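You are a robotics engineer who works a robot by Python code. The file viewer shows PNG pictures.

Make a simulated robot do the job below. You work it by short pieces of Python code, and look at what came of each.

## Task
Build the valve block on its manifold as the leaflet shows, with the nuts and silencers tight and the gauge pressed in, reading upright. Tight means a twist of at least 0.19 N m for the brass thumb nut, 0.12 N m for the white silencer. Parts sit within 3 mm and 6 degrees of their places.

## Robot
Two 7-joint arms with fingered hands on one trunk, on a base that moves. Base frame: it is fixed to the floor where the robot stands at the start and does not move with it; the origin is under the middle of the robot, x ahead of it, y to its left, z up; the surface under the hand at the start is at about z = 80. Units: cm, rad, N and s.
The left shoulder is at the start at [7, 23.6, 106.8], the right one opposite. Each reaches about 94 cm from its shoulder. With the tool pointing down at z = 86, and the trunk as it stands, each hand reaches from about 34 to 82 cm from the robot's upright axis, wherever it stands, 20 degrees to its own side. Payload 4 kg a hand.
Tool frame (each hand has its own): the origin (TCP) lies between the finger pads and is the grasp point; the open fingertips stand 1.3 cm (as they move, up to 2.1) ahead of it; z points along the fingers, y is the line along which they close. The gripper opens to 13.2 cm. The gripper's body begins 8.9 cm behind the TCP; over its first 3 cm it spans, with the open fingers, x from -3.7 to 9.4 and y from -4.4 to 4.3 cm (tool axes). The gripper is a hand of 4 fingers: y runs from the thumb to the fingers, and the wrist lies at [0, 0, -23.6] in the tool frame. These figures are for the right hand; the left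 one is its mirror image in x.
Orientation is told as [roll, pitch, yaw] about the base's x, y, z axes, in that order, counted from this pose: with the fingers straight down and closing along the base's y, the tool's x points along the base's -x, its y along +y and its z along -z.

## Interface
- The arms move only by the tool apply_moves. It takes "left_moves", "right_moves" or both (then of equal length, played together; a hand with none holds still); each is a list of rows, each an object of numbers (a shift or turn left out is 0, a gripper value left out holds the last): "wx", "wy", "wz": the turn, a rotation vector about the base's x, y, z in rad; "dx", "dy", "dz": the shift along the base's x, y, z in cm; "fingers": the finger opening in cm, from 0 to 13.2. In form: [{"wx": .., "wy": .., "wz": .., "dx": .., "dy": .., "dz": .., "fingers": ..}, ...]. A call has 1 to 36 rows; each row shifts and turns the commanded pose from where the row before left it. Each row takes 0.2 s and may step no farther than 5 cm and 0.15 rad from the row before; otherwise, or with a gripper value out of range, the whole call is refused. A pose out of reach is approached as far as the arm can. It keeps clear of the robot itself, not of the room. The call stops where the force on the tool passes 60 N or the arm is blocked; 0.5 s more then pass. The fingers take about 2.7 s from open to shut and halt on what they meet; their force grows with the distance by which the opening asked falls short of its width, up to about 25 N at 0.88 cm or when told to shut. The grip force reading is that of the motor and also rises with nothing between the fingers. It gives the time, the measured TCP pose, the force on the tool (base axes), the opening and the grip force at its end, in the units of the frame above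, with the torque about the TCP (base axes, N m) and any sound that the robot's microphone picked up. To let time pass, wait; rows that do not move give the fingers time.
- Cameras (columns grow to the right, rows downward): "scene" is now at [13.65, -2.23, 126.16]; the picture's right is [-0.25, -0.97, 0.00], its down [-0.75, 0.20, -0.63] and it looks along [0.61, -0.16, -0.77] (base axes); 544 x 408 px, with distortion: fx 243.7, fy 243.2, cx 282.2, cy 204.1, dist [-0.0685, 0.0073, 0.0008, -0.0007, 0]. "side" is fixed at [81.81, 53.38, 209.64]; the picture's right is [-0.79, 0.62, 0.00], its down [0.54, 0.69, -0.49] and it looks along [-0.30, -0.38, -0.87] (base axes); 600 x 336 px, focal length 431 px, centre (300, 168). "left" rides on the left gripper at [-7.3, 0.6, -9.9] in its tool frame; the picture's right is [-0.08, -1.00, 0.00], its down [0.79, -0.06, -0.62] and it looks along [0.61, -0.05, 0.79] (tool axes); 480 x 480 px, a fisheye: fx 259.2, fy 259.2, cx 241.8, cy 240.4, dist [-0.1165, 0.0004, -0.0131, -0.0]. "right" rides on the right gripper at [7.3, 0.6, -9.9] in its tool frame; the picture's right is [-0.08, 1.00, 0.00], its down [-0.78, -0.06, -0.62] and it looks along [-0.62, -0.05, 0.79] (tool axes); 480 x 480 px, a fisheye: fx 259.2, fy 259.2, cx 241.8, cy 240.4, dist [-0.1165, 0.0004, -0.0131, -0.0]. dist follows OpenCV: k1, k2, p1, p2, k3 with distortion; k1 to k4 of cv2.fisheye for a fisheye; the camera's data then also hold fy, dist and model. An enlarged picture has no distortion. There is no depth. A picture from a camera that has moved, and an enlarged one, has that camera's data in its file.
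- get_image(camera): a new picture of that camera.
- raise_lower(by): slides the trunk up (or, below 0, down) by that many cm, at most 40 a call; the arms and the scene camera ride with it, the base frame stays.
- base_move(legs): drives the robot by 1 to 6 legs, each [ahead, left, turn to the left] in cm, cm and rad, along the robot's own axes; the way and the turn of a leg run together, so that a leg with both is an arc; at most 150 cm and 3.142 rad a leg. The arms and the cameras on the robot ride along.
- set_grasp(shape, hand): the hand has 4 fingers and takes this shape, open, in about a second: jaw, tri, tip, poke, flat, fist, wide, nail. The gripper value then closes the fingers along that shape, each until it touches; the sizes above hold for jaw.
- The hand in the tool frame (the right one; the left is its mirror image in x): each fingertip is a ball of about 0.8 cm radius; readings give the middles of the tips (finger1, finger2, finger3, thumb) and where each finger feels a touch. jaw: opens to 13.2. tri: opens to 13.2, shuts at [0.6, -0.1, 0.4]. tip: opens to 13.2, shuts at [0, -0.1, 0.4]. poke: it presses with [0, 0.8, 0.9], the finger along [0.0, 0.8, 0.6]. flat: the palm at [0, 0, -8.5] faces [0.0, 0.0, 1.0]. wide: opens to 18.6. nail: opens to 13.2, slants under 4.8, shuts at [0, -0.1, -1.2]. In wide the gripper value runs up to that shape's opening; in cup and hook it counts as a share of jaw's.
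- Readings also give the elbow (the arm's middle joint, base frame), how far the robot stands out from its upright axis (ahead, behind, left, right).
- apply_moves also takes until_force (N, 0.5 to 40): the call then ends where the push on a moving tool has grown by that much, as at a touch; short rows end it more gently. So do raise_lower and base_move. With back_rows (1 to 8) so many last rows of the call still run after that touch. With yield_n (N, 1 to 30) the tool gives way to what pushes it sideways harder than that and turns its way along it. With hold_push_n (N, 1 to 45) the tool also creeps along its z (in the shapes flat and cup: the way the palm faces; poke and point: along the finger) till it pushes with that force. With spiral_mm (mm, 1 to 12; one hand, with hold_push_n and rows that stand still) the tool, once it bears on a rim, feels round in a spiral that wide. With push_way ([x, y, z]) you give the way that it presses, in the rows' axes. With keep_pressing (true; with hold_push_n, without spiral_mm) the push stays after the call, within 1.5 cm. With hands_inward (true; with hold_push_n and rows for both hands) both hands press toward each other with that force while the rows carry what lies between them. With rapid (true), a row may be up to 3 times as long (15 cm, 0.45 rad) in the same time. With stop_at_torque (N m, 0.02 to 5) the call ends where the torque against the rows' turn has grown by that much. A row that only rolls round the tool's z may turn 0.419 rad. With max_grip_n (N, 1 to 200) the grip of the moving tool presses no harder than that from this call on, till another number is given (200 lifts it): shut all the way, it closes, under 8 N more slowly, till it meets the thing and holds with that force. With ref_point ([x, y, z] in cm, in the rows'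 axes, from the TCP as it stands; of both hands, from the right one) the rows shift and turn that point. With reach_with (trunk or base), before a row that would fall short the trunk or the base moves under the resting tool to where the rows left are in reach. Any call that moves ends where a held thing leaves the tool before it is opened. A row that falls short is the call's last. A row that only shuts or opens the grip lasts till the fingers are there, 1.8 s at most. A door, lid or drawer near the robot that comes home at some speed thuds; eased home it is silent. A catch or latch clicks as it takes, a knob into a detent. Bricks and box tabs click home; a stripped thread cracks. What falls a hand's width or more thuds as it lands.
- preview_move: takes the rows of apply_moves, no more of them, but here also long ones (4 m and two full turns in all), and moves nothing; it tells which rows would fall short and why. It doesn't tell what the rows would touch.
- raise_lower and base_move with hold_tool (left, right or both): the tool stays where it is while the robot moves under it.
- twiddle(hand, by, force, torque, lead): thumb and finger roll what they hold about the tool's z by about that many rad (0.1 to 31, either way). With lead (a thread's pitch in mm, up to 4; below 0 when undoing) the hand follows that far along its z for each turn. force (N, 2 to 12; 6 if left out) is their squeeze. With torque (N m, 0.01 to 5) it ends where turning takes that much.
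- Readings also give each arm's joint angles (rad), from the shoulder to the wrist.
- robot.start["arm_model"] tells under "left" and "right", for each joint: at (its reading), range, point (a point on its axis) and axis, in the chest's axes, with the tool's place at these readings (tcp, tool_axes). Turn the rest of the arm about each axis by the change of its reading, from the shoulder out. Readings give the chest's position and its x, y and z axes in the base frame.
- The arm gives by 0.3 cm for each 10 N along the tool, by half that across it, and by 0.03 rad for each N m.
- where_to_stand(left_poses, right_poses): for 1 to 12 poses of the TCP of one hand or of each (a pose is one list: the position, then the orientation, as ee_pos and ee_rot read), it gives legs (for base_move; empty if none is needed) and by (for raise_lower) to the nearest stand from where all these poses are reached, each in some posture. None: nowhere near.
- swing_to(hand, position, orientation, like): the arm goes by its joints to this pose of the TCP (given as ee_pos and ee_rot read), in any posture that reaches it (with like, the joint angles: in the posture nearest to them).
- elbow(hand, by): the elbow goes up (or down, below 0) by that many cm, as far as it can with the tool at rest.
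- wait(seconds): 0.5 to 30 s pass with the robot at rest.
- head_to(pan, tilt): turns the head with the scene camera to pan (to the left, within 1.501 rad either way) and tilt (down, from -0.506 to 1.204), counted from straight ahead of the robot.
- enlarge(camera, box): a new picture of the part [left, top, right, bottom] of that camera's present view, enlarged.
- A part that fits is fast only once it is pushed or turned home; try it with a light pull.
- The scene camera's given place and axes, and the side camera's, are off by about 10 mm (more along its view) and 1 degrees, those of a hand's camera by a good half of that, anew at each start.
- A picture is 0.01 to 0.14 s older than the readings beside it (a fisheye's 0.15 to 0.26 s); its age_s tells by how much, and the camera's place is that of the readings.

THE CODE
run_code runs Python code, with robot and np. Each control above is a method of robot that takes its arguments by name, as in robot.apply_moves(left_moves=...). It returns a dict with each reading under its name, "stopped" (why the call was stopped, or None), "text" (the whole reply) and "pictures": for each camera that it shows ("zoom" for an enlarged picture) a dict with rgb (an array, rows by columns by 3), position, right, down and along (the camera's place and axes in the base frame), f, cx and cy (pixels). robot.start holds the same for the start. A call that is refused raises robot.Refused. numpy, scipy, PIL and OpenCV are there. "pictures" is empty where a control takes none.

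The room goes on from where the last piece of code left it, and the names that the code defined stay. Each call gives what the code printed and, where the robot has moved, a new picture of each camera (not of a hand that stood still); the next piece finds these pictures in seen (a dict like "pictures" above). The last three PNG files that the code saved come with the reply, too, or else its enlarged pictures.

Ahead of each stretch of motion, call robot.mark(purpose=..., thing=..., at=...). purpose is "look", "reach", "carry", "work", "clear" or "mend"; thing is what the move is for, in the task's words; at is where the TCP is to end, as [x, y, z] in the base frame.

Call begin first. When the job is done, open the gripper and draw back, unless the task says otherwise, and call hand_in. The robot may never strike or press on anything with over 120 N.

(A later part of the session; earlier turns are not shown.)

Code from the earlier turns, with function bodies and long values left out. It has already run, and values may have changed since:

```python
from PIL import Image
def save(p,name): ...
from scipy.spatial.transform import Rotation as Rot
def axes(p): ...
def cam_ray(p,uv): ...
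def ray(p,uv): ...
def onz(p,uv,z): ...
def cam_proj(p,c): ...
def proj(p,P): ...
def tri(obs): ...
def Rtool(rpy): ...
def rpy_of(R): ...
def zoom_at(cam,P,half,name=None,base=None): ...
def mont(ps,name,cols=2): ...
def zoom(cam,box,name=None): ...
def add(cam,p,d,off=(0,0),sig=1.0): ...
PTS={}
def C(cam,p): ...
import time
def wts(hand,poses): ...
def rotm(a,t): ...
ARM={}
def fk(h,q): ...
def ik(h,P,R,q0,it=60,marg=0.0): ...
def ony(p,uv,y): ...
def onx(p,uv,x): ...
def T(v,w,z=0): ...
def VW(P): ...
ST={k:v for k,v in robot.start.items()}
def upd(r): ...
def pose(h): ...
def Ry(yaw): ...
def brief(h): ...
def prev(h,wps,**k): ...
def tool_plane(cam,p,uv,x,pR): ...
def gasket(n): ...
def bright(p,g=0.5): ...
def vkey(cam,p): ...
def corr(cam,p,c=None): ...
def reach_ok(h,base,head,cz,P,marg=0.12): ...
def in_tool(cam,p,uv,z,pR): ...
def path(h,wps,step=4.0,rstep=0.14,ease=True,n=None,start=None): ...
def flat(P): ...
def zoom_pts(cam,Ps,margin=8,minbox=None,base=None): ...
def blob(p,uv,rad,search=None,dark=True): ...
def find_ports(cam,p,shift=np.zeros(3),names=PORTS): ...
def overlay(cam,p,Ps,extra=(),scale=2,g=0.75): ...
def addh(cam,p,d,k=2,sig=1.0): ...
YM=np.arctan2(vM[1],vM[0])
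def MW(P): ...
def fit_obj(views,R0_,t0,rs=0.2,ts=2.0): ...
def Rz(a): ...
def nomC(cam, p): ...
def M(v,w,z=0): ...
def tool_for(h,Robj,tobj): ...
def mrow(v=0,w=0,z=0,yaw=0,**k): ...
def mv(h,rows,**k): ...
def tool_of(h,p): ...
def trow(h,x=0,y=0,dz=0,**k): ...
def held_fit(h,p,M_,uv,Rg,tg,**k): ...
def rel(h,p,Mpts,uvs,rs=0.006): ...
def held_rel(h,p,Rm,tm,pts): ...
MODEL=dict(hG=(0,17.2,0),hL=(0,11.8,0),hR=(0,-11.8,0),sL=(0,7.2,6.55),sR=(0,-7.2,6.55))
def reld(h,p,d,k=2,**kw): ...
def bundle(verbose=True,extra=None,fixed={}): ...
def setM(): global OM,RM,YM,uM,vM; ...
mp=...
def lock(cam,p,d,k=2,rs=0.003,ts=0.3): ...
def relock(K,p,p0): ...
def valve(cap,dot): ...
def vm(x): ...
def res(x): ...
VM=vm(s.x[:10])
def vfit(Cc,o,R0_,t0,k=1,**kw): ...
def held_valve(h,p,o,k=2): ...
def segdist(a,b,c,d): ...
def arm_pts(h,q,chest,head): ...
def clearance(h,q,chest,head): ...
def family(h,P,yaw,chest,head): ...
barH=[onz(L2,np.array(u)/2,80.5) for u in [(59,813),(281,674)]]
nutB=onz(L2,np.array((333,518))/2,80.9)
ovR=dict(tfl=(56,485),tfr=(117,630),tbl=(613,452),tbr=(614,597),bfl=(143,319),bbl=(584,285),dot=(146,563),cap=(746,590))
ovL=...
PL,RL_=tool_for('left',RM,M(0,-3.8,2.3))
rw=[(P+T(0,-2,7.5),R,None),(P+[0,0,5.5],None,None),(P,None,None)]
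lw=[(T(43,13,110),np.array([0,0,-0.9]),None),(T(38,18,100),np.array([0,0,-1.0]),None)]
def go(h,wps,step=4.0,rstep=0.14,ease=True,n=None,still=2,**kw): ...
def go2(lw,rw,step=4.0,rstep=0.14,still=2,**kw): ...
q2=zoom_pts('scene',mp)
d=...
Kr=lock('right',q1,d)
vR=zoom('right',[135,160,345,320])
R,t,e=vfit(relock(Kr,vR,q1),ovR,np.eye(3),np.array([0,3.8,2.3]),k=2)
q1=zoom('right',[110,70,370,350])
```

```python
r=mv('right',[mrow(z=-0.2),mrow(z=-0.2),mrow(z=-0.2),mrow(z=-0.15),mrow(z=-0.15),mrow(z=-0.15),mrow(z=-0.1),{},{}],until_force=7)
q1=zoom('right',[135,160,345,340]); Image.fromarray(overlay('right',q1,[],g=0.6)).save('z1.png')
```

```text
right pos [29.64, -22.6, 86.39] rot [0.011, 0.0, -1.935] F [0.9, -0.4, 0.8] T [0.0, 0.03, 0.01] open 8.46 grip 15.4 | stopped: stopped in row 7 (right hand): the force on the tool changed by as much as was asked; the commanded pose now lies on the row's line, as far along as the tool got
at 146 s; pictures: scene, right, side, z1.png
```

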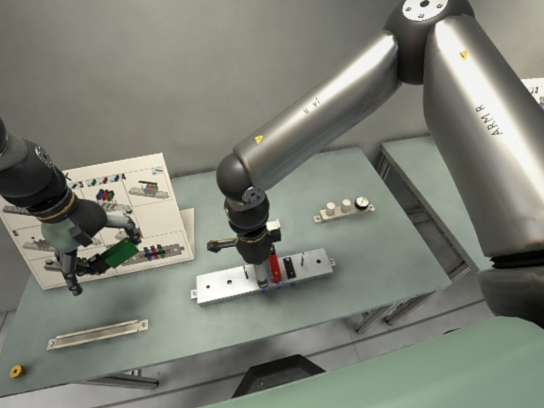

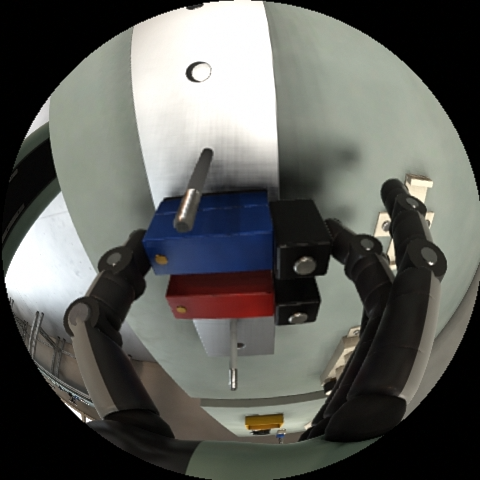

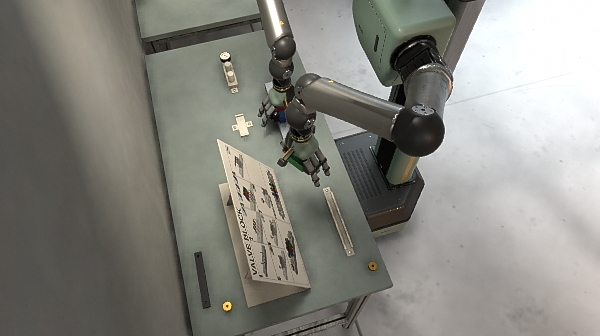

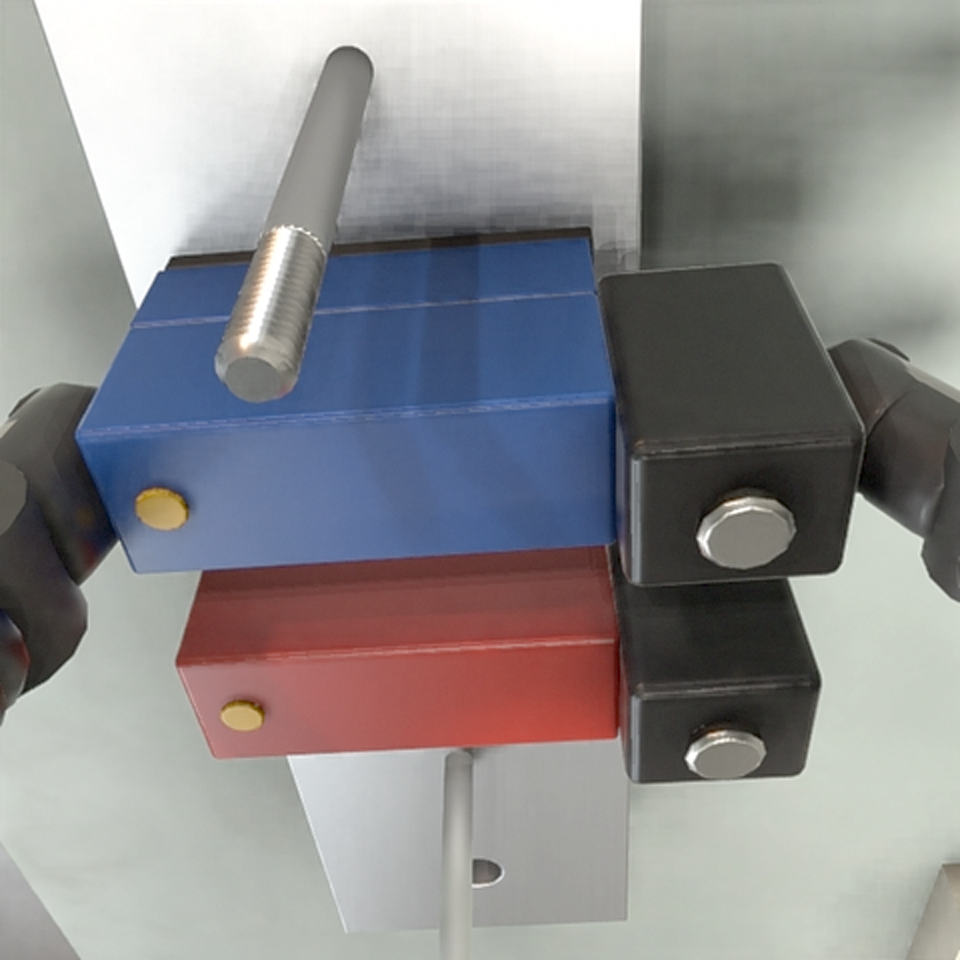

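```python
robot.mark(purpose='clear',thing='blue valve',at=[29.6,-22.6,94])
r=mv('right',[dict(fingers=10.3),dict(dz=0.8),dict(dz=2.0),dict(dz=2.6),dict(dz=2.6)])
robot.mark(purpose='carry',thing='green valve',at=list(PL-[0,0,2]))
turnL=rpy_of(RL_)[2]-ST['left_ee_rot'][2]; print(turnL)
rw=[(T(38,-26,98),np.array([0,0,-0.7]),None),(T(42,-42,99),np.array([0,0,-1.6]),None)]
lw=[(T(37,4,97),np.array([0,0,turnL*0.62]),None),(PL+T(0,1,7.5),np.array([0,0,turnL*0.38]),None),(PL+[0,0,5.5],RL_,None),(PL,None,None)]
n=max(len(path('left',lw)),len(path('right',rw)))
pv=robot.preview_move(left_moves=path('left',lw,n=n),right_moves=path('right',rw,n=n))['text']; print(n,pv)
assert 'every row is in reach' in pv
r=go2(lw,rw); print(ST['left_joint angles'])
q1=zoom('left',[110,70,370,350]); Image.fromarray(overlay('left',q1,[M(*MODEL[n]) for n in ('sL','sR','hL','hR','hG','cNL','cFL')],g=0.6)).save('z1.png')
q2=zoom_pts('scene',mp); Image.fromarray(overlay('scene',q2,[],g=0.7)).save('z2.png')
```

```text
right pos [29.54, -22.71, 94.14] rot [0.015, 0.002, -1.937] F [-0.2, 0.4, -0.6] T [-0.02, -0.03, 0.02] open 10.33 grip 0.0 | stopped: None
-2.1337713947139862
20 every row is in reach
left fingertips at the last pose, as now bent (base frame): [[33.6, -34.8, 87.7], [31.1, -31.4, 87.5], [35.3, -30.6, 87.8], [22.4, -28.1, 87.5]]
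right fingertips at the last pose, as now bent (base frame): [[15.7, -61.2, 100.6], [18.5, -57.3, 98.8], [13.6, -57.2, 100.5], [29.3, -51.7, 98.7]]
left pos [27.26, -29.94, 87.88] rot [0.01, -0.011, -1.942] F [0.2, 0.6, -1.0] T [-0.03, 0.04, -0.02] open 8.42 grip 14.5 | stopped: None
right pos [23.8, -54.45, 99.17] rot [0.019, 0.002, 2.044] F [-0.2, 0.0, -0.2] T [0.0, 0.03, 0.01] open 10.33 grip 0.1 | stopped: None
[2.012, -0.166, -2.119, 1.791, -0.871, 0.283, -2.766]
at 154 s; pictures: scene, right, left, side, z1.png, z2.png
```

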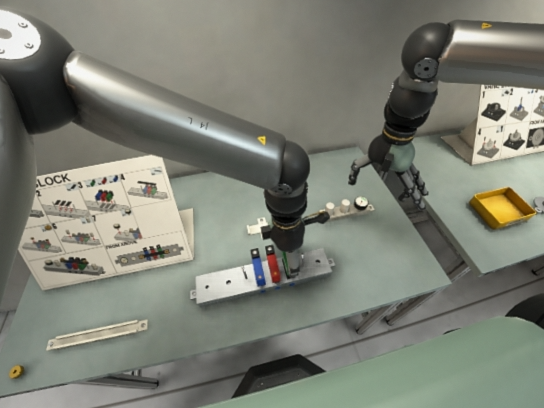

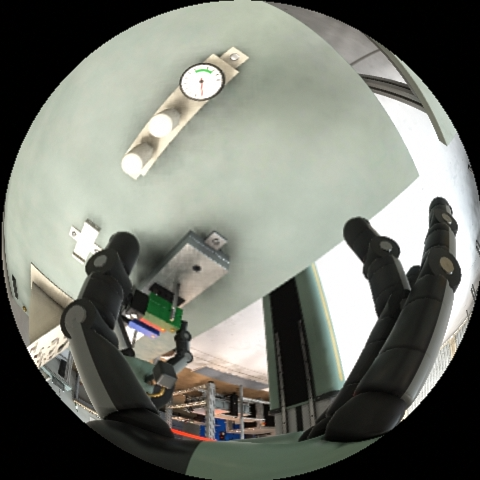

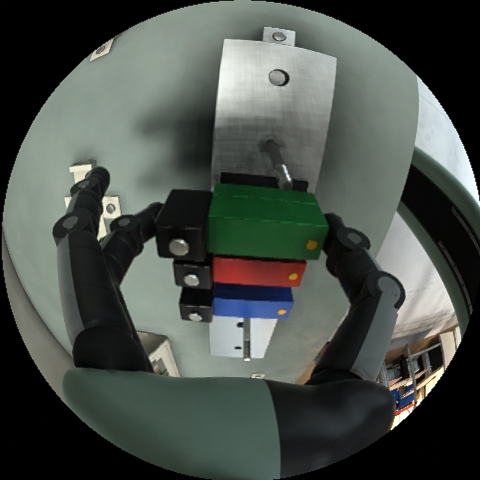

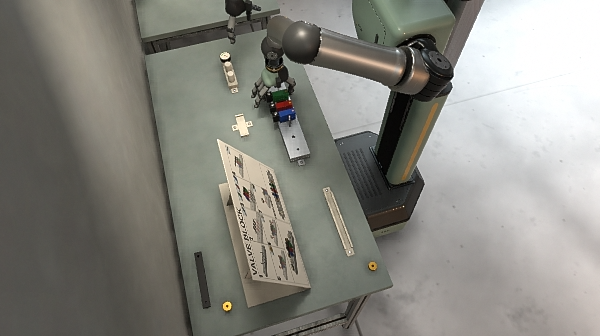

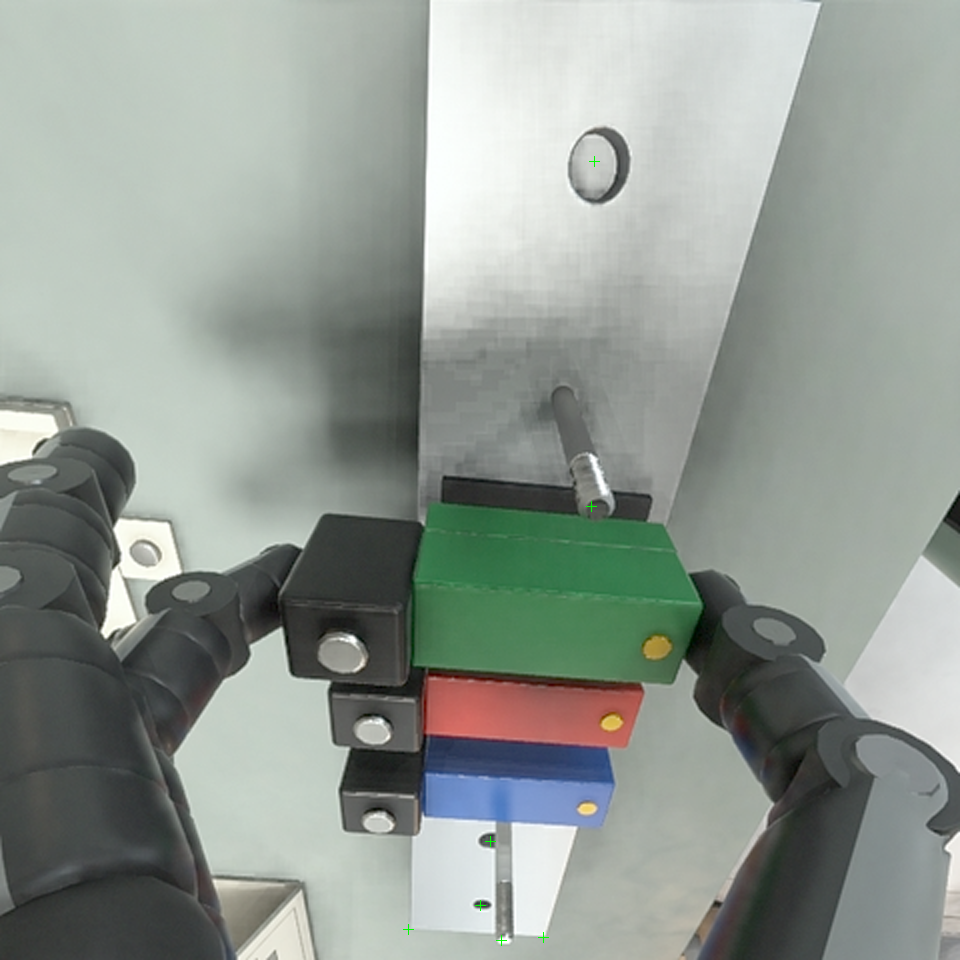

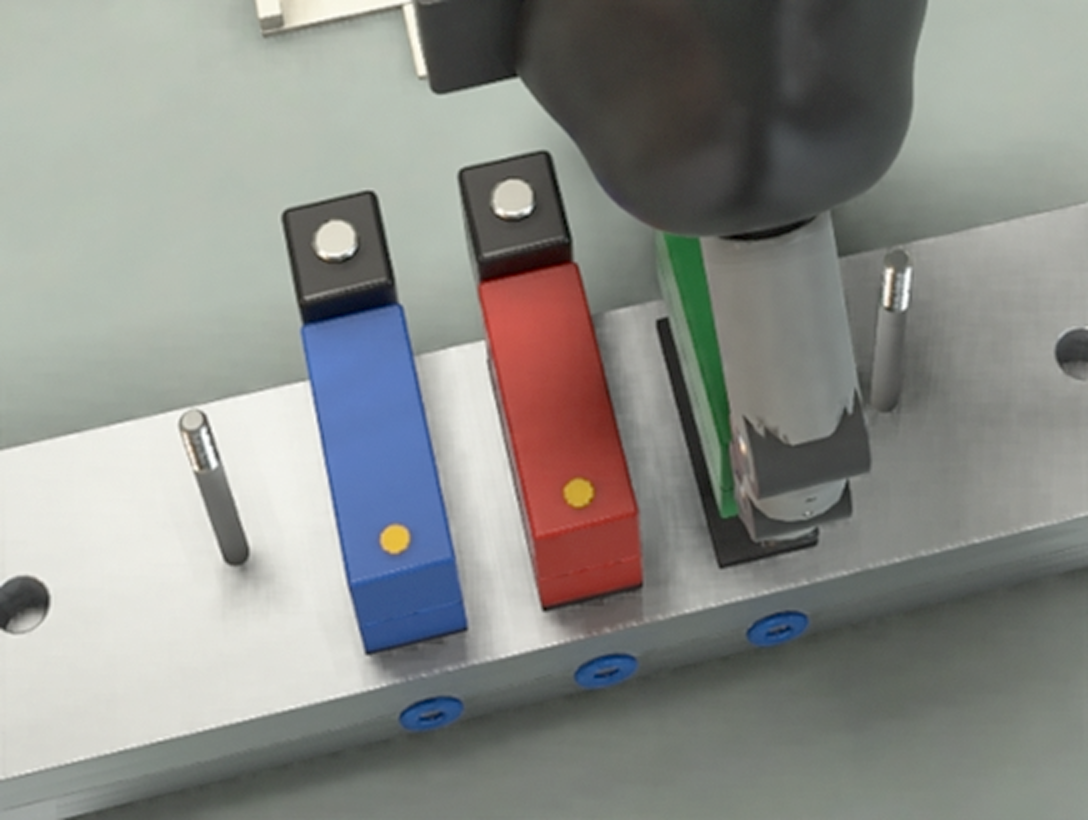

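```python
d={'hR':(599,165),'sR':(597,508),(0,-7.2,0):(563.5,397),'sL':(504,940),'cFL':(410,929),'cNL':(545,936),'hG':(482,905),'cNR':(820,2)}
Kl=lock('left',q1,d)
R,t,e=vfit(Kl,dict(tfr=(702,603),tfl=(673,685),tbr=(414,578),tbl=(411,665),bfr=(663,523),bbr=(430,504),dot=(656.5,647),cap=(342,654)),np.eye(3),np.array([0,-3.8,2.3]),k=2)
print(e,t,Rot.from_matrix(R).as_euler('xyz'),t+R@[2,0,0],t+R@[-2,0,0])
vL=zoom('left',[140,160,340,310]); Image.fromarray(bright(vL,0.6)).resize((960,960),Image.BICUBIC).save('z1.png')
R,t,e=vfit(relock(Kl,vL,q1),ovL,np.eye(3),np.array([0,-3.8,2.3]),k=2)
print(e,t,Rot.from_matrix(R).as_euler('xyz'),t+R@[2,0,0],t+R@[-2,0,0])
print('red dot, cap',onz(Kl,np.array((611.5,721.5))/2,0.3+VM['dot'][2]),onz(Kl,np.array((373,731))/2,0.3+VM['cap'][2]))
sil_b=zoom('right',[110,95,200,185],'z2.png'); gau_b=zoom('right',[165,45,245,120],'z3.png')
```

```text
left lock rms 0.37 [-0.001  0.     0.001  0.117 -0.057  0.103]
0.3863750421352284 [ 0.192 -3.907  2.14 ] [ 0.003 -0.    -0.001] [ 2.192 -3.909  2.14 ] [-1.808 -3.906  2.139]
0.39994612105079247 [ 0.175 -3.913  2.144] [-0.003  0.002 -0.   ] [ 2.175 -3.913  2.14 ] [-1.825 -3.913  2.149]
red dot, cap [-2.23   0.122  3.959] [4.118 0.058 5.003]
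at 154 s; pictures: z1.png, z2.png, z3.png
```

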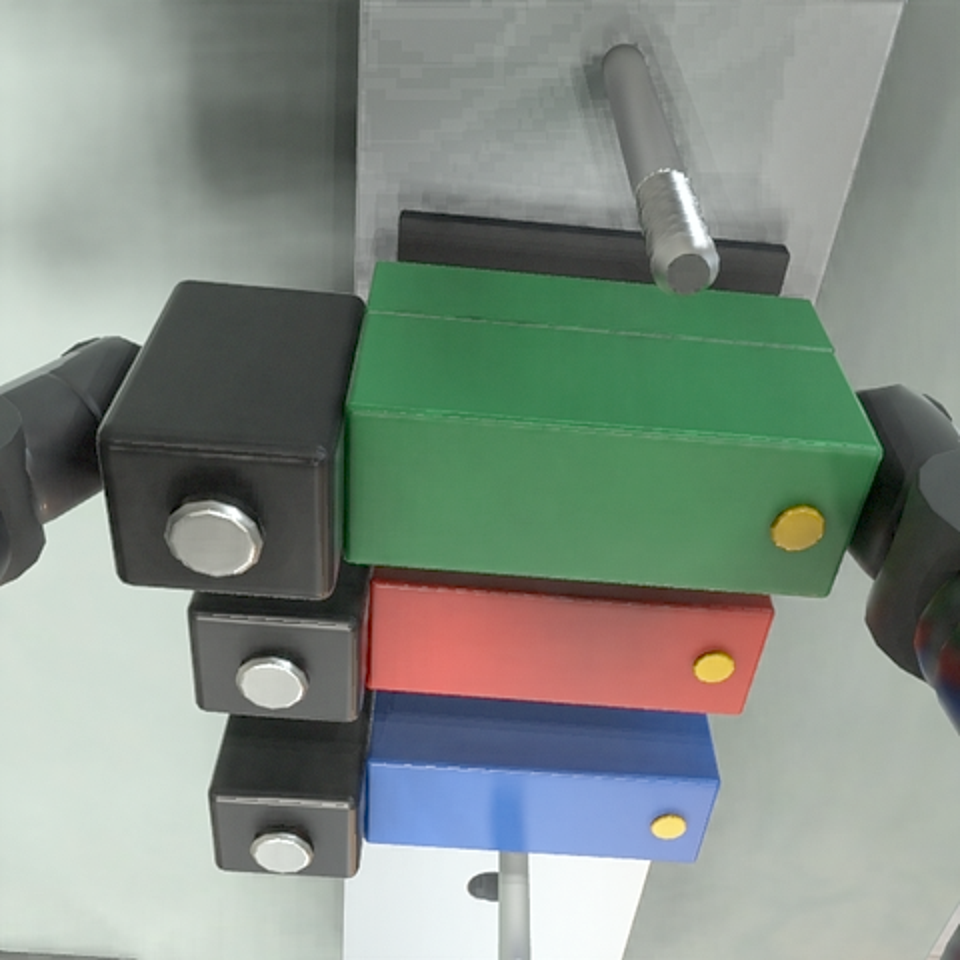

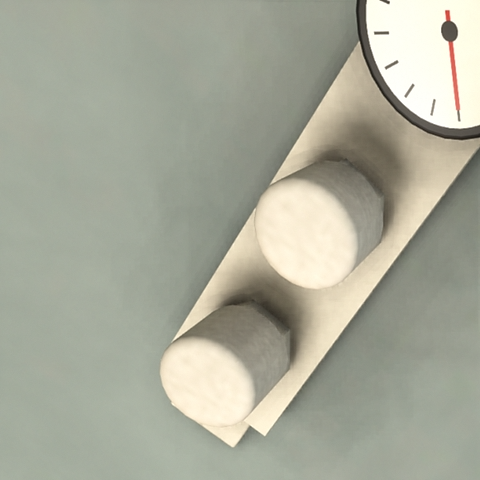

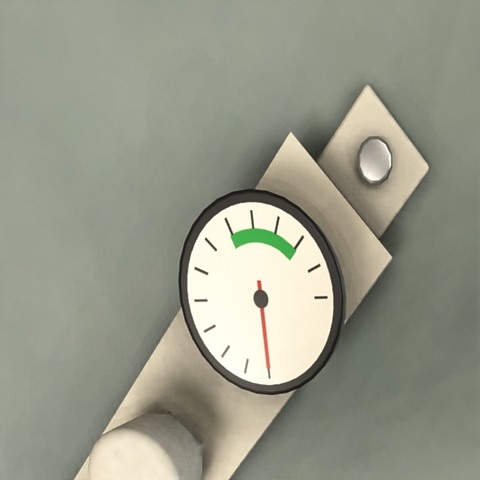

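```python
r=mv('left',[mrow(-0.18,0.10,-0.12),mrow(z=-0.18),mrow(z=-0.18),mrow(z=-0.15),mrow(z=-0.15),mrow(z=-0.15),mrow(z=-0.2),{},{}],until_force=6)
print(ST.get('left_mean force'))
if r['stopped'] is None and ST['left_mean force'][2]<1.5:
    r=mv('left',[mrow(z=-0.2),mrow(z=-0.2),mrow(z=-0.2),mrow(z=-0.15),mrow(z=-0.15),mrow(z=-0.15),mrow(z=-0.1),{},{}],until_force=7)
q1=zoom('left',[110,70,370,350]); Image.fromarray(overlay('left',q1,[],g=0.6)).save('z1.png')
```

```text
left pos [26.88, -29.78, 87.03] rot [0.01, -0.011, -1.942] F [-0.6, 0.1, -1.6] T [0.0, 0.0, -0.02] open 8.42 grip 15.9 | stopped: None
[0.01, 0.04, -1.55]
left pos [27.1, -29.72, 86.07] rot [0.009, -0.011, -1.942] F [0.9, -1.0, 0.6] T [0.03, 0.06, 0.0] open 8.44 grip 15.4 | stopped: stopped in row 8 (left hand): the force on the tool changed by as much as was asked; the commanded pose now lies on the row's line, as far along as the tool got
at 158 s; pictures: scene, left, side, z1.png
```

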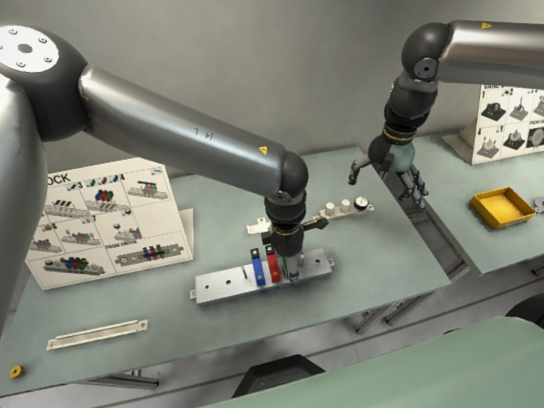

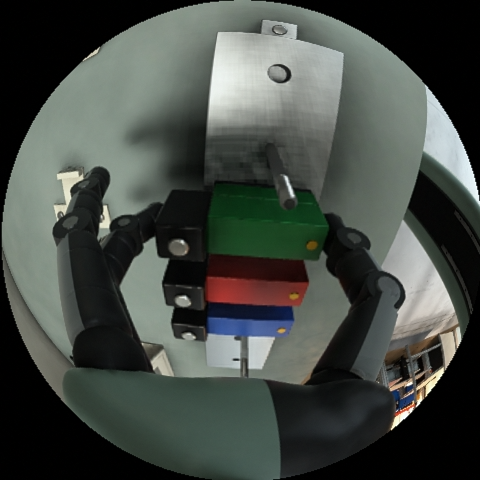

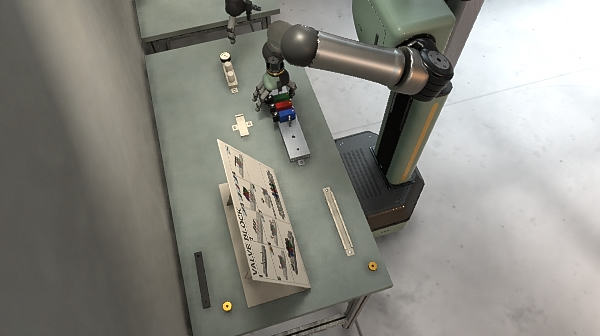

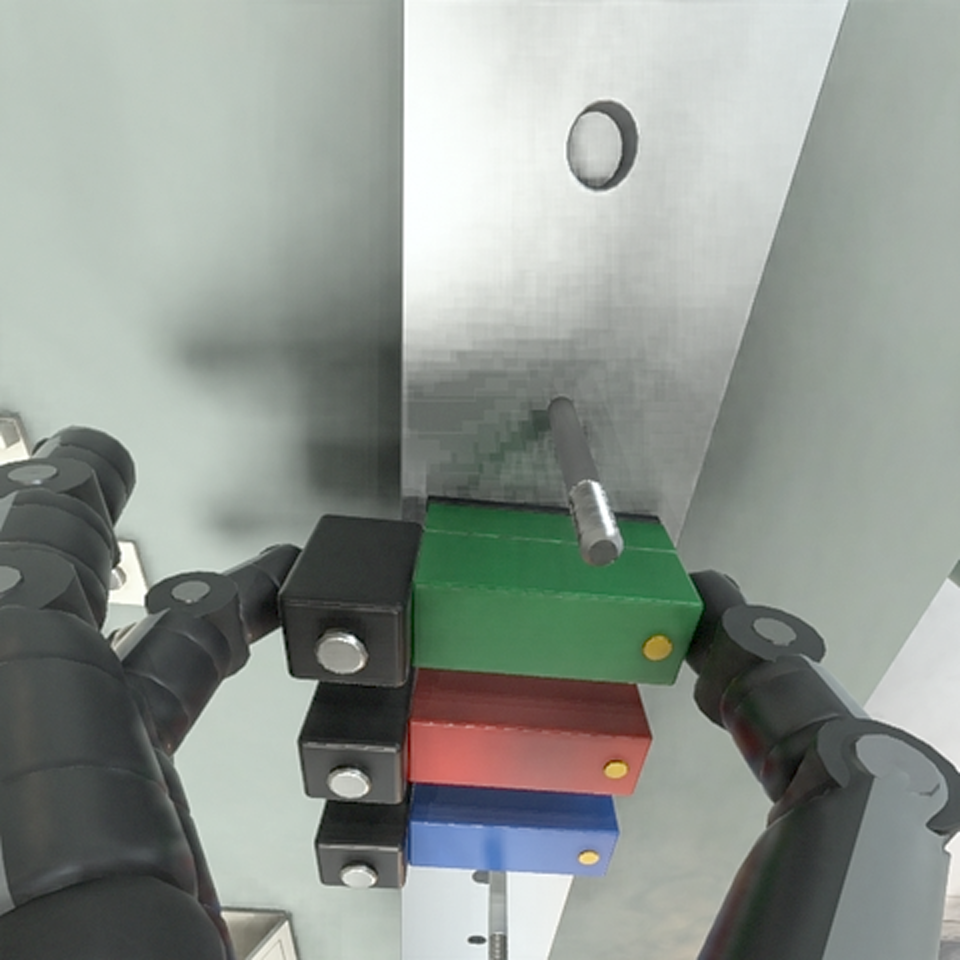

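```python
robot.mark(purpose='clear',thing='green valve',at=[27.1,-29.8,94])
r=mv('left',[dict(fingers=10.3),dict(dz=0.8),dict(dz=2.0),dict(dz=2.6),dict(dz=2.6)])
t1=zoom('scene',[40,330,340,408],'z1.png')
t2=zoom('side',[310,110,450,336],'z2.png')
t3=zoom('side',[310,255,400,336],'z3.png')
```

```text
left pos [27.05, -29.78, 93.92] rot [0.012, -0.009, -1.94] F [-0.5, 0.5, -0.6] T [-0.01, 0.0, -0.03] open 10.45 grip 0.1 | stopped: None
at 161 s; pictures: scene, left, side, z1.png, z2.png, z3.png
```

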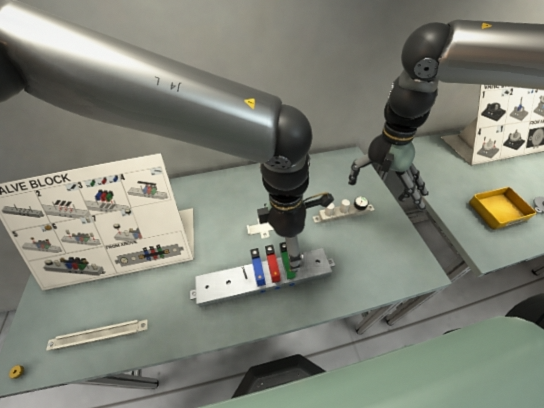

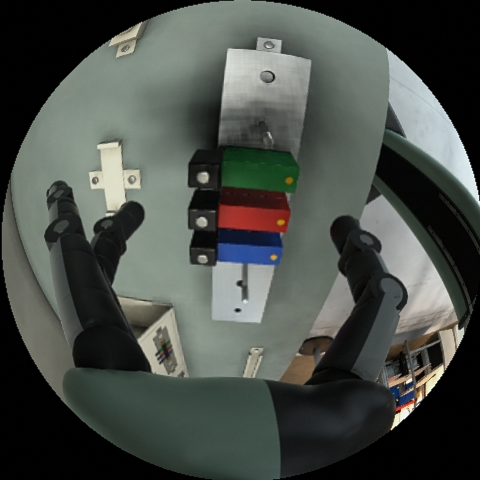

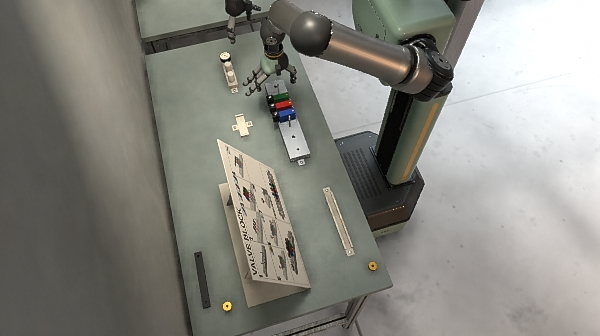

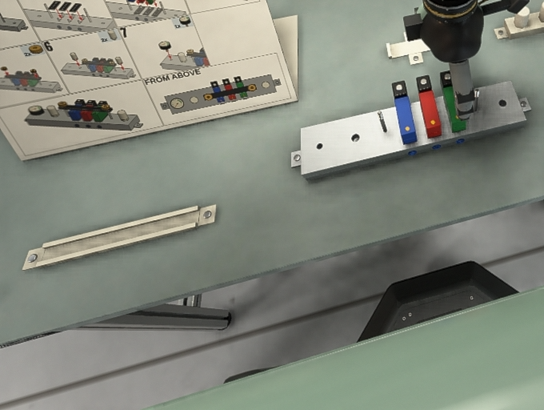

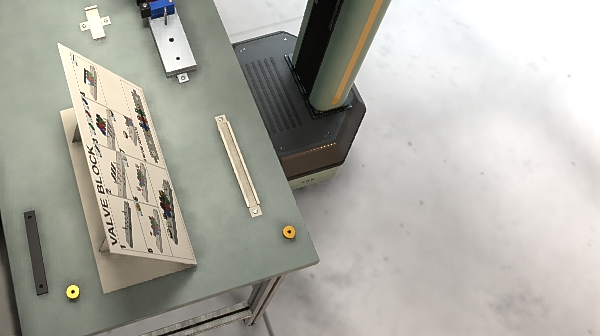

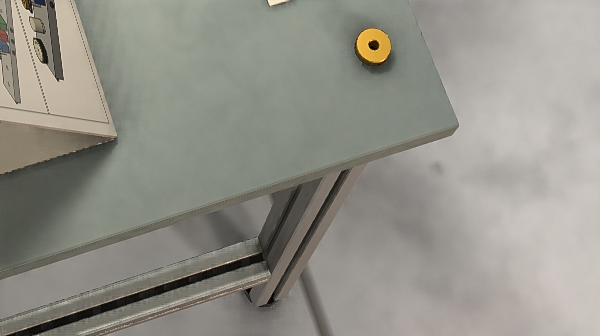

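```python
print('leg',VW(onz(C('scene',t1),(226,320),0)),VW(onz(C('side',t3),(267,298),0)))
bx,by,bh=ST['robot x, y, heading']; bv,bw,_=VW(np.array([bx,by,0])); print(bv,bw)
for z in (22,28):
    print(z,[ (VW(onz(C('scene',t1),u,z))-[bv,bw,0])[:2] for u in [(390,284),(470,261),(360,338)]],[(VW(onz(C('side',t2),u,z))-[bv,bw,0])[:2] for u in [(346,160),(366,108),(281,30),(290,178)]])
barC=(barH[0]+barH[1])/2; print(VW(barC))
for (v,w,hd) in [(12,17,0.0),(12,19,0.0),(14,16,0.0),(11,16,0.15),(13,14,0.15)]:
  for cz in (122.7,135):
    ch=T(v,w,cz)
    f1=family('right',np.array([*barC[:2],81]),1.2,ch,hd); f2=family('left',np.array([*nutB[:2],80.5]),YM,ch,hd); f3=family('right',np.array([*barC[:2],111]),1.2,ch,hd)
    print(v,w,hd,cz,'bar',len(f1),[float(x[1]) for x in f1[::3]],'high',len(f3),'nut',len(f2),[float(x[1]) for x in f2[::3]])
```

```text
leg [26.29  50.719  0.   ] [26.485 52.406  0.   ]
-5.120395842896351 -8.47357931526281
22 [array([26.526, 10.318]), array([ 26.536, -10.404]), array([17.855, 18.693])] [array([-10.471,  26.69 ]), array([-24.366,  11.676]), array([ -8.984, -25.452]), array([ 8.608, 27.133])]
28 [array([25.894,  9.678]), array([ 25.903, -10.011]), array([17.655, 17.636])] [array([-8.154, 28.622]), array([-21.603,  14.09 ]), array([ -6.715, -21.846]), array([10.313, 29.052])]
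[74.836 36.95  80.5  ]
12 17 0.0 122.7 bar 14 [5.9, 6.0, 5.4, 4.7, 4.5] high 1 nut 11 [2.5, 3.2, 3.2, 2.6]
12 17 0.0 135 bar 0 [] high 6 nut 3 [2.8]
12 19 0.0 122.7 bar 11 [6.5, 6.9, 6.4, 5.1] high 2 nut 11 [2.5, 3.2, 3.2, 2.6]
12 19 0.0 135 bar 1 [5.3] high 6 nut 3 [2.9]
14 16 0.0 122.7 bar 12 [6.5, 6.9, 6.4, 5.2] high 2 nut 11 [3.0, 3.6, 3.4, 2.7]
14 16 0.0 135 bar 0 [] high 6 nut 9 [3.5, 4.2, 4.3]
11 16 0.15 122.7 bar 11 [7.1, 7.7, 7.3, 5.7] high 3 nut 0 []
11 16 0.15 135 bar 4 [6.8, 6.7] high 6 nut 0 []
13 14 0.15 122.7 bar 11 [7.2, 8.0, 7.7, 6.0] high 3 nut 5 [1.7, 2.3]
13 14 0.15 135 bar 4 [7.1, 7.2] high 6 nut 0 []
at 161 s; pictures: none, as the robot has not moved
```

```python
nutA=PTS['nutA'].copy(); print(VW(nutA))
def ok_any(h,P,ch,hd,marg=0.1):
    Rb=Rz(hd); p=Rb.T@(np.array(P)-ch); az=np.arctan2(p[1]-(23.6 if h=='left' else -23.6),p[0]-7)
    for q0 in ([2.0,0.3,-2.2,1.6,-1.0,0.3,0],[1.6,1.2,-2.3,1.9,-1.1,-0.2,0]):
        q,ok=ik(h,p,Ry(az+(1.6 if h=='left' else 1.0)),np.array(q0),it=50,marg=marg)
        if ok: return q
    return None
LT=dict(bar=[*barC[:2],81],barH=[*barC[:2],111],nutB=[*nutB[:2],80.5],nutBH=[*nutB[:2],111],nutA=[*nutA[:2],80.5],mid=M(0,0,5),midH=M(0,0,14),sL=M(0,7.2,6),sR=M(0,-7.2,6),sRH=M(0,-7.2,12))
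RT=dict(hG=M(0,17.2,3),hGH=M(0,17.2,13),hL=M(0,11.8,3),hR=M(0,-11.8,3),sR=M(0,-7.2,6),s1=T(49.4,-34.7,84),ga=T(49.6,-45.5,83.5),gaH=T(49.6,-45.5,92))
t=time.time()
for (v,w,hd) in [(5,12,-0.52),(3,12,-0.52),(2,10,-0.4),(4,6,-0.35),(0,14,-0.6)]:
  for cz in (122.7,130,138):
    ch=T(v,w,cz); o=''
    for n,P in LT.items():
        q=ok_any('left',P,ch,YM+hd); o+=' '+(n if q is not None else '-'*len(n))
        if q is not None and n in('bar','nutB'): o+='(%.1f)'%clearance('left',q,ch,YM+hd)
    o+=' |'+''.join(' '+(n if ok_any('right',P,ch,YM+hd) is not None else '-'*len(n)) for n,P in RT.items())
    print(v,w,hd,cz,o)
print(time.time()-t)
```

```text
[24.766 48.367 81.236]
5 12 -0.52 122.7  bar(7.8) ---- nutB(4.3) nutBH ---- mid midH sL sR sRH | hG hGH hL hR sR s1 ga gaH
5 12 -0.52 130  bar(8.9) ---- nutB(4.7) nutBH nutA mid midH sL sR sRH | hG hGH hL hR sR s1 ga gaH
5 12 -0.52 138  bar(9.1) ---- nutB(4.5) nutBH nutA mid midH sL sR sRH | hG hGH hL hR sR s1 ga gaH
3 12 -0.52 122.7  bar(7.4) ---- nutB(4.3) nutBH ---- mid midH sL sR sRH | hG hGH hL hR sR s1 ga gaH
3 12 -0.52 130  bar(8.3) ---- nutB(4.6) nutBH nutA mid midH sL sR sRH | hG hGH hL hR sR s1 ga gaH
3 12 -0.52 138  bar(8.5) barH nutB(4.3) nutBH nutA mid midH sL sR sRH | hG hGH hL hR sR s1 -- gaH
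2 10 -0.4 122.7  bar(6.7) ---- nutB(4.1) ----- ---- mid midH sL sR sRH | hG hGH hL hR sR s1 ga gaH
2 10 -0.4 130  bar(7.3) ---- nutB(4.3) ----- nutA mid midH sL sR sRH | hG hGH hL hR sR s1 ga gaH
2 10 -0.4 138  bar(7.0) barH nutB(4.0) ----- nutA mid midH sL sR sRH | hG hGH hL hR sR s1 ga gaH
4 6 -0.35 122.7  bar(6.8) ---- nutB(4.1) ----- ---- mid midH sL sR sRH | hG hGH hL hR sR s1 ga gaH
4 6 -0.35 130  bar(7.5) ---- nutB(4.4) ----- nutA mid midH sL sR sRH | hG hGH hL hR sR s1 ga gaH
4 6 -0.35 138  bar(7.4) barH nutB(4.1) ----- nutA mid midH sL sR sRH | hG hGH hL hR sR s1 ga gaH
0 14 -0.6 122.7  bar(7.0) ---- nutB(4.2) nutBH ---- mid midH sL sR sRH | hG hGH hL hR sR s1 -- ---
0 14 -0.6 130  bar(7.9) ---- nutB(4.5) nutBH nutA mid midH sL sR sRH | hG hGH hL hR sR s1 -- ---
0 14 -0.6 138  bar(7.8) ---- nutB(4.1) nutBH nutA mid midH sL sR sRH | hG hGH hL hR sR -- -- ---
3.7458274364471436
at 161 s; pictures: none, as the robot has not moved
```

```python
LT=dict(bar=[*barC[:2],81],barH=T(72.5,37,110.5),nutB=[*nutB[:2],80.5],nutBH=T(70.3,47.2,110.5),nutA=[*nutA[:2],80.5],nutAH=[*nutA[:2],90],mid=M(0,0,5),midH=M(0,0,14),sL=M(0,7.2,6),sR=M(0,-7.2,6),sRH=M(0,-7.2,12))
for (v,w,hd) in [(4,11,-0.45),(5,12,-0.48),(6,11,-0.45),(3,13,-0.5),(6,13,-0.52)]:
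  for cz in (132,136):
    ch=T(v,w,cz); o=''
    for n,P in LT.items():
        q=ok_any('left',P,ch,YM+hd,marg=0.12); o+=' '+(n if q is not None else '-'*len(n))
        if q is not None and n in('bar','nutB'): o+='(%.1f)'%clearance('left',q,ch,YM+hd)
    o+=' |'+''.join(' '+(n if ok_any('right',P,ch,YM+hd,marg=0.12) is not None else '-'*len(n)) for n,P in RT.items())
    print(v,w,hd,cz,o)
LPs=[[*LT[n],0,0,(1.2 if n.startswith('bar') or n in('mid','midH','sL','sR','sRH') else YM)] for n in LT]
RPs=[[*RT[n],0,0,1.2] for n in RT]
print(robot.where_to_stand(left_poses=[list(map(float,p)) for p in LPs],right_poses=[list(map(float,p)) for p in RPs])['text'])
```

```text
4 11 -0.45 132  bar(8.4) ---- nutB(4.5) ----- nutA ----- mid midH sL sR sRH | hG hGH hL hR sR s1 ga gaH
4 11 -0.45 136  bar(8.5) ---- nutB(4.4) ----- nutA ----- mid midH sL sR sRH | hG hGH hL hR sR s1 ga gaH
5 12 -0.48 132  bar(8.9) ---- nutB(4.6) nutBH nutA ----- mid midH sL sR sRH | hG hGH hL hR sR s1 ga gaH
5 12 -0.48 136  bar(9.0) ---- nutB(4.5) nutBH nutA ----- mid midH sL sR sRH | hG hGH hL hR sR s1 ga gaH
6 11 -0.45 132  bar(9.0) ---- nutB(4.7) nutBH nutA ----- mid midH sL -- --- | hG hGH hL hR sR s1 ga gaH
6 11 -0.45 136  bar(9.1) ---- nutB(4.5) nutBH nutA ----- mid midH sL -- --- | hG hGH hL hR sR s1 ga gaH
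3 13 -0.5 132  bar(8.4) ---- nutB(4.5) nutBH nutA ----- mid midH sL sR sRH | hG hGH hL hR sR s1 ga gaH
3 13 -0.5 136  bar(8.5) ---- nutB(4.4) ----- nutA ----- mid midH sL sR sRH | hG hGH hL hR sR s1 -- gaH
6 13 -0.52 132  bar(9.3) ---- nutB(4.7) nutBH nutA ----- mid midH sL sR sRH | hG hGH hL hR sR s1 ga gaH
6 13 -0.52 136  bar(9.5) ---- nutB(4.6) nutBH nutA ----- mid midH sL sR sRH | hG hGH hL hR sR s1 ga gaH
legs: [[15.0, 7.5, 0.0], [0.0, 0.0, -0.262]]
by: 20.0
at 161 s; pictures: scene, side
```

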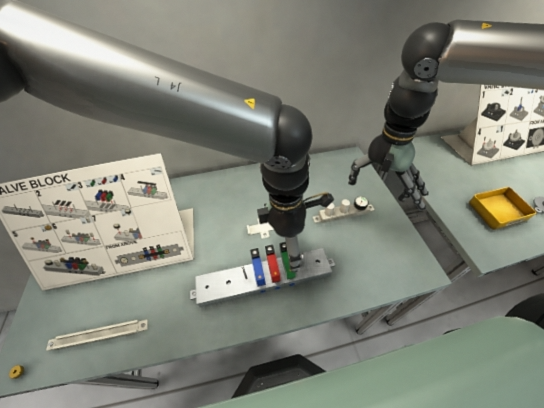

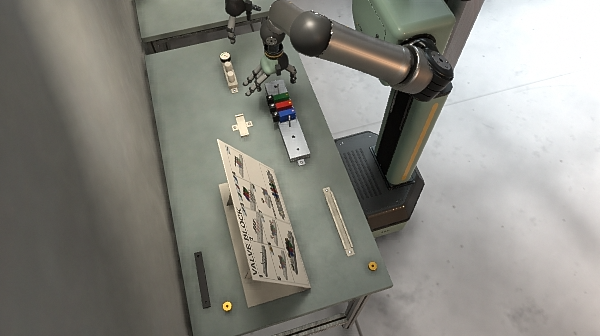

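```python
def best_q(h,P,ch,hd,yaw=None):
    Rb=Rz(hd); p=Rb.T@(np.array(P)-ch); az=np.arctan2(p[1]-(23.6 if h=='left' else -23.6),p[0]-7); best=None
    lo0,hi0=ARM[h]['lo'].copy(),ARM[h]['hi'].copy()
    for q3 in (-2.5,-2.35,-2.2,-2.0,-1.8):
        ARM[h]['lo'][2]=q3-1e-4; ARM[h]['hi'][2]=q3+1e-4
        q,ok=ik(h,p,Ry(az+(1.6 if h=='left' else 1.0)),np.array([1.9,0.6,q3,1.5,-1.0,0.2,0]),it=40)
        ARM[h]['lo'],ARM[h]['hi']=lo0.copy(),hi0.copy()
        if ok:
            m=np.minimum(q-lo0,hi0-q)[:6]; m[3]=min(m[3],q[3]-0.35); 
            if best is None or m.min()>best[0]: best=(m.min(),int(m.argmin())+1,q)
    return best
for (v,w,hd,cz) in [(5,12,-0.48,134),(5,12,-0.48,142),(8,8,-0.42,140),(10,-1,-0.26,142),(9,4,-0.35,141),(7,10,-0.5,138)]:
    ch=T(v,w,cz); o=''
    for n,P in LT.items():
        b=best_q('left',P,ch,YM+hd); o+=' %s:%s'%(n,'--' if b is None else '%.2f/%d'%b[:2])
    o+='\n      |'
    for n,P in RT.items():
        b=best_q('right',P,ch,YM+hd); o+=' %s:%s'%(n,'--' if b is None else '%.2f/%d'%b[:2])
    print(v,w,hd,cz,o)
```

```text
5 12 -0.48 134  bar:0.51/5 barH:0.04/5 nutB:0.57/3 nutBH:-- nutA:0.24/4 nutAH:-- mid:0.26/2 midH:0.26/2 sL:0.32/2 sR:0.12/5 sRH:0.12/5
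      | hG:0.26/5 hGH:0.29/2 hL:0.37/3 hR:0.37/3 sR:0.37/3 s1:0.38/5 ga:0.34/4 gaH:0.37/3
5 12 -0.48 142  bar:0.47/4 barH:0.15/5 nutB:0.66/4 nutBH:0.04/5 nutA:0.48/4 nutAH:0.20/4 mid:0.26/2 midH:0.26/2 sL:0.35/2 sR:0.10/2 sRH:0.12/2
      | hG:0.28/5 hGH:0.27/5 hL:0.37/3 hR:0.47/5 sR:0.40/5 s1:0.48/5 ga:-- gaH:0.37/4
8 8 -0.42 140  bar:0.57/3 barH:0.08/5 nutB:0.67/5 nutBH:-- nutA:0.46/4 nutAH:0.20/4 mid:0.26/2 midH:0.24/2 sL:0.32/2 sR:0.13/5 sRH:0.10/5
      | hG:0.21/5 hGH:0.25/2 hL:0.37/3 hR:0.42/5 sR:0.37/3 s1:0.48/5 ga:0.50/5 gaH:0.38/5
10 -1 -0.26 142  bar:0.37/3 barH:0.18/5 nutB:0.44/4 nutBH:0.10/5 nutA:0.66/4 nutAH:0.40/4 mid:0.22/5 midH:0.26/5 sL:0.37/3 sR:0.14/2 sRH:0.11/2
      | hG:0.18/5 hGH:0.11/2 hL:0.24/2 hR:0.41/5 sR:0.37/3 s1:0.52/5 ga:0.57/3 gaH:0.42/5
9 4 -0.35 141  bar:0.54/4 barH:0.13/5 nutB:0.64/4 nutBH:0.05/5 nutA:0.55/4 nutAH:0.29/4 mid:0.26/5 midH:0.24/2 sL:0.35/2 sR:0.10/5 sRH:0.09/2
      | hG:0.19/5 hGH:0.19/2 hL:0.32/2 hR:0.42/5 sR:0.37/3 s1:0.50/5 ga:0.53/5 gaH:0.40/5
7 10 -0.5 138  bar:0.57/3 barH:0.03/5 nutB:0.66/5 nutBH:-- nutA:0.39/4 nutAH:0.14/4 mid:0.30/5 midH:0.29/2 sL:0.36/2 sR:0.13/5 sRH:0.13/2
      | hG:0.22/5 hGH:0.23/2 hL:0.34/2 hR:0.39/5 sR:0.37/3 s1:0.44/5 ga:0.37/3 gaH:0.37/3
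at 161 s; pictures: none, as the robot has not moved
```

```python
def virt(P,yaw,v,w,hd,cz):
    bx,by,bh=ST['robot x, y, heading']; cz0=ST['chest position'][2]
    rel_=Rz(-(YM+hd))@(np.array(P,float)-T(v,w,cz)); Q=Rz(bh)@rel_+[bx,by,cz0]
    return [*map(float,Q),0.0,0.0,float(yaw-(YM+hd)+bh)]
for (v,w,hd,cz) in [(8.5,1,-0.29,141),(7,3,-0.32,140),(6,6,-0.38,140),(7,-1,-0.24,140)]:
    o=''
    for h,D in (('left',LT),('right',RT)):
        for n,P in D.items():
            yaw=1.2 if (h=='right' or n.startswith('bar') or n in('mid','midH','sL','sR','sRH')) else YM
            x=robot.where_to_stand(**{h+'_poses':[virt(P,yaw,v,w,hd,cz)]})
            if x.get('legs') or x.get('by'): o+=' %s/%s:%s,%s'%(h[0],n,x.get('legs'),x.get('by'))
    ch=T(v,w,cz)
    print(v,w,hd,cz,o,[ (n,np.round(best_q('left',LT[n],ch,YM+hd)[2],2),round(clearance('left',best_q('left',LT[n],ch,YM+hd)[2],ch,YM+hd),1)) for n in('bar','nutB') if best_q('left',LT[n],ch,YM+hd)])
```

```text
8.5 1 -0.29 141  l/bar:[[7.5, 0.0, 0.0]],-10.0 l/nutB:[],-20.0 r/hGH:[],10.0 r/hL:[],10.0 [('bar', array([ 1.22,  0.75, -2.2 ,  0.76, -0.74,  0.37, -0.71]), np.float64(8.5)), ('nutB', array([ 1.1 ,  0.99, -2.  ,  0.83, -0.76,  0.3 , -0.72]), np.float64(4.7))]
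7 3 -0.32 140  l/bar:[[7.5, 0.0, 0.0]],-10.0 l/nutB:[],-20.0 r/hG:[],10.0 r/hGH:[],20.0 r/sR:[],10.0 r/ga:[],-10.0 [('bar', array([ 1.25,  0.75, -2.2 ,  0.77, -0.76,  0.38, -0.72]), np.float64(8.3)), ('nutB', array([ 1.13,  1.01, -2.  ,  0.87, -0.78,  0.28, -0.72]), np.float64(4.7))]
6 6 -0.38 140  l/bar:[[7.5, 7.5, 0.0]],0.0 l/nutB:[],-20.0 r/hGH:[],10.0 r/s1:[],-10.0 r/ga:[[7.5, 0.0, 0.0]],0.0 r/gaH:[],-10.0 [('bar', array([ 1.18,  0.81, -2.  ,  0.78, -0.86,  0.27, -0.82]), np.float64(8.6)), ('nutB', array([ 1.03,  1.07, -1.8 ,  0.92, -0.84,  0.19, -0.78]), np.float64(4.8))]
7 -1 -0.24 140  l/bar:[[7.5, 7.5, 0.0]],-10.0 l/nutB:[],-30.0 l/nutBH:[[0.0, 7.5, 0.0]],0.0 r/hG:[],10.0 r/hGH:[],20.0 r/hL:[],10.0 r/sR:[],10.0 [('bar', array([ 1.23,  0.61, -2.35,  0.55, -0.69,  0.56, -0.67]), np.float64(7.0)), ('nutB', array([ 1.17,  0.85, -2.2 ,  0.67, -0.7 ,  0.47, -0.68]), np.float64(4.3))]
at 161 s; pictures: scene, side
```

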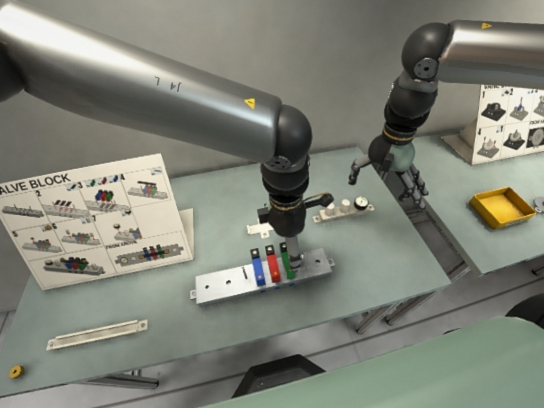

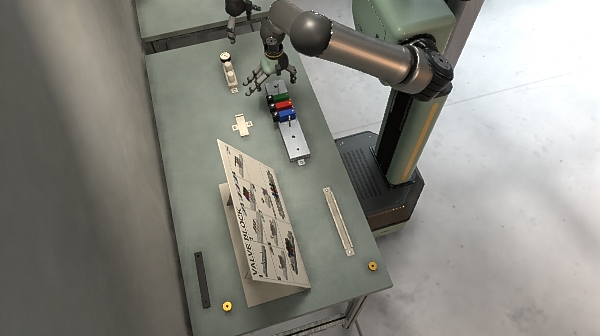

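```python
for (v,w,hd,cz) in [(13,13,0,122.7),(13,13,0,131),(12,16,0,131),(13,16,0,127)]:
    ch=T(v,w,cz); o=''
    for n in ('bar','barH','nutB','nutBH'):
        b=best_q('left',LT[n],ch,YM+hd); o+=' %s:%s'%(n,'--' if b is None else '%.2f/%d(%.1f)'%(b[0],b[1],clearance('left',b[2],ch,YM+hd)))
        x=robot.where_to_stand(left_poses=[virt(LT[n],1.2 if n.startswith('bar') else YM,v,w,hd,cz)]); o+=str((x.get('legs'),x.get('by')))
    print(v,w,cz,o)
for (v,w,hd,cz) in [(-5,-7.5,0,131),(-3,-6,0,131)]:
    ch=T(v,w,cz); o=''
    for h,D in (('left',{n:LT[n] for n in LT if not n.startswith(('bar','nutB'))}),('right',RT)):
      for n,P in D.items():
        b=best_q(h,P,ch,YM); o+=' %s:%s'%(n,'--' if b is None else '%.2f/%d'%b[:2])
        x=robot.where_to_stand(**{h+'_poses':[virt(P,1.2,v,w,hd,cz)]})
        if x.get('legs') or x.get('by'): o+=str((x.get('legs'),x.get('by')))
    print(v,w,cz,o)
```

```text
13 13 122.7  bar:0.37/3(7.4)([], -10.0) barH:0.19/5(8.9)([], 0.0) nutB:0.37/3(4.7)([], 0.0) nutBH:0.07/3(6.9)([], 0.0)
13 13 131  bar:0.38/5(7.9)([], -10.0) barH:0.22/3(8.9)([], 0.0) nutB:0.42/5(4.9)([], 0.0) nutBH:0.19/5(6.9)([], 0.0)
12 16 131  bar:0.37/5(7.7)([[7.5, 0.0, 0.0]], 0.0) barH:0.22/3(8.9)([], 0.0) nutB:0.42/5(4.9)([], 0.0) nutBH:0.22/3(6.8)([], 0.0)
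13 16 127  bar:0.37/3(8.0)([], -10.0) barH:0.22/3(8.9)([], 0.0) nutB:0.37/3(4.7)([], 0.0) nutBH:0.17/5(6.9)([], 0.0)
-5 -7.5 131  nutA:0.57/5 nutAH:0.22/5 mid:0.33/5 midH:0.35/2 sL:0.37/3 sR:0.14/2 sRH:0.14/2 hG:0.24/2([[0.0, 7.5, 0.0]], 0.0) hGH:0.24/2([[7.5, 0.0, 0.0]], 10.0) hL:0.32/5([], 10.0) hR:0.37/3([], 10.0) sR:0.37/3([], 20.0) s1:0.37/3 ga:0.38/5 gaH:0.34/5
-3 -6 131  nutA:0.59/5 nutAH:0.23/5 mid:0.30/2 midH:0.29/2 sL:0.37/3 sR:0.11/5 sRH:0.14/5 hG:0.28/2([[-7.5, 0.0, 0.0]], 0.0) hGH:0.27/2([[-7.5, 0.0, 0.0]], 10.0) hL:0.33/2([], 10.0) hR:0.36/4([], 10.0) sR:0.33/4([], 10.0) s1:0.37/3 ga:0.38/5 gaH:0.33/5
at 161 s; pictures: scene, side
```

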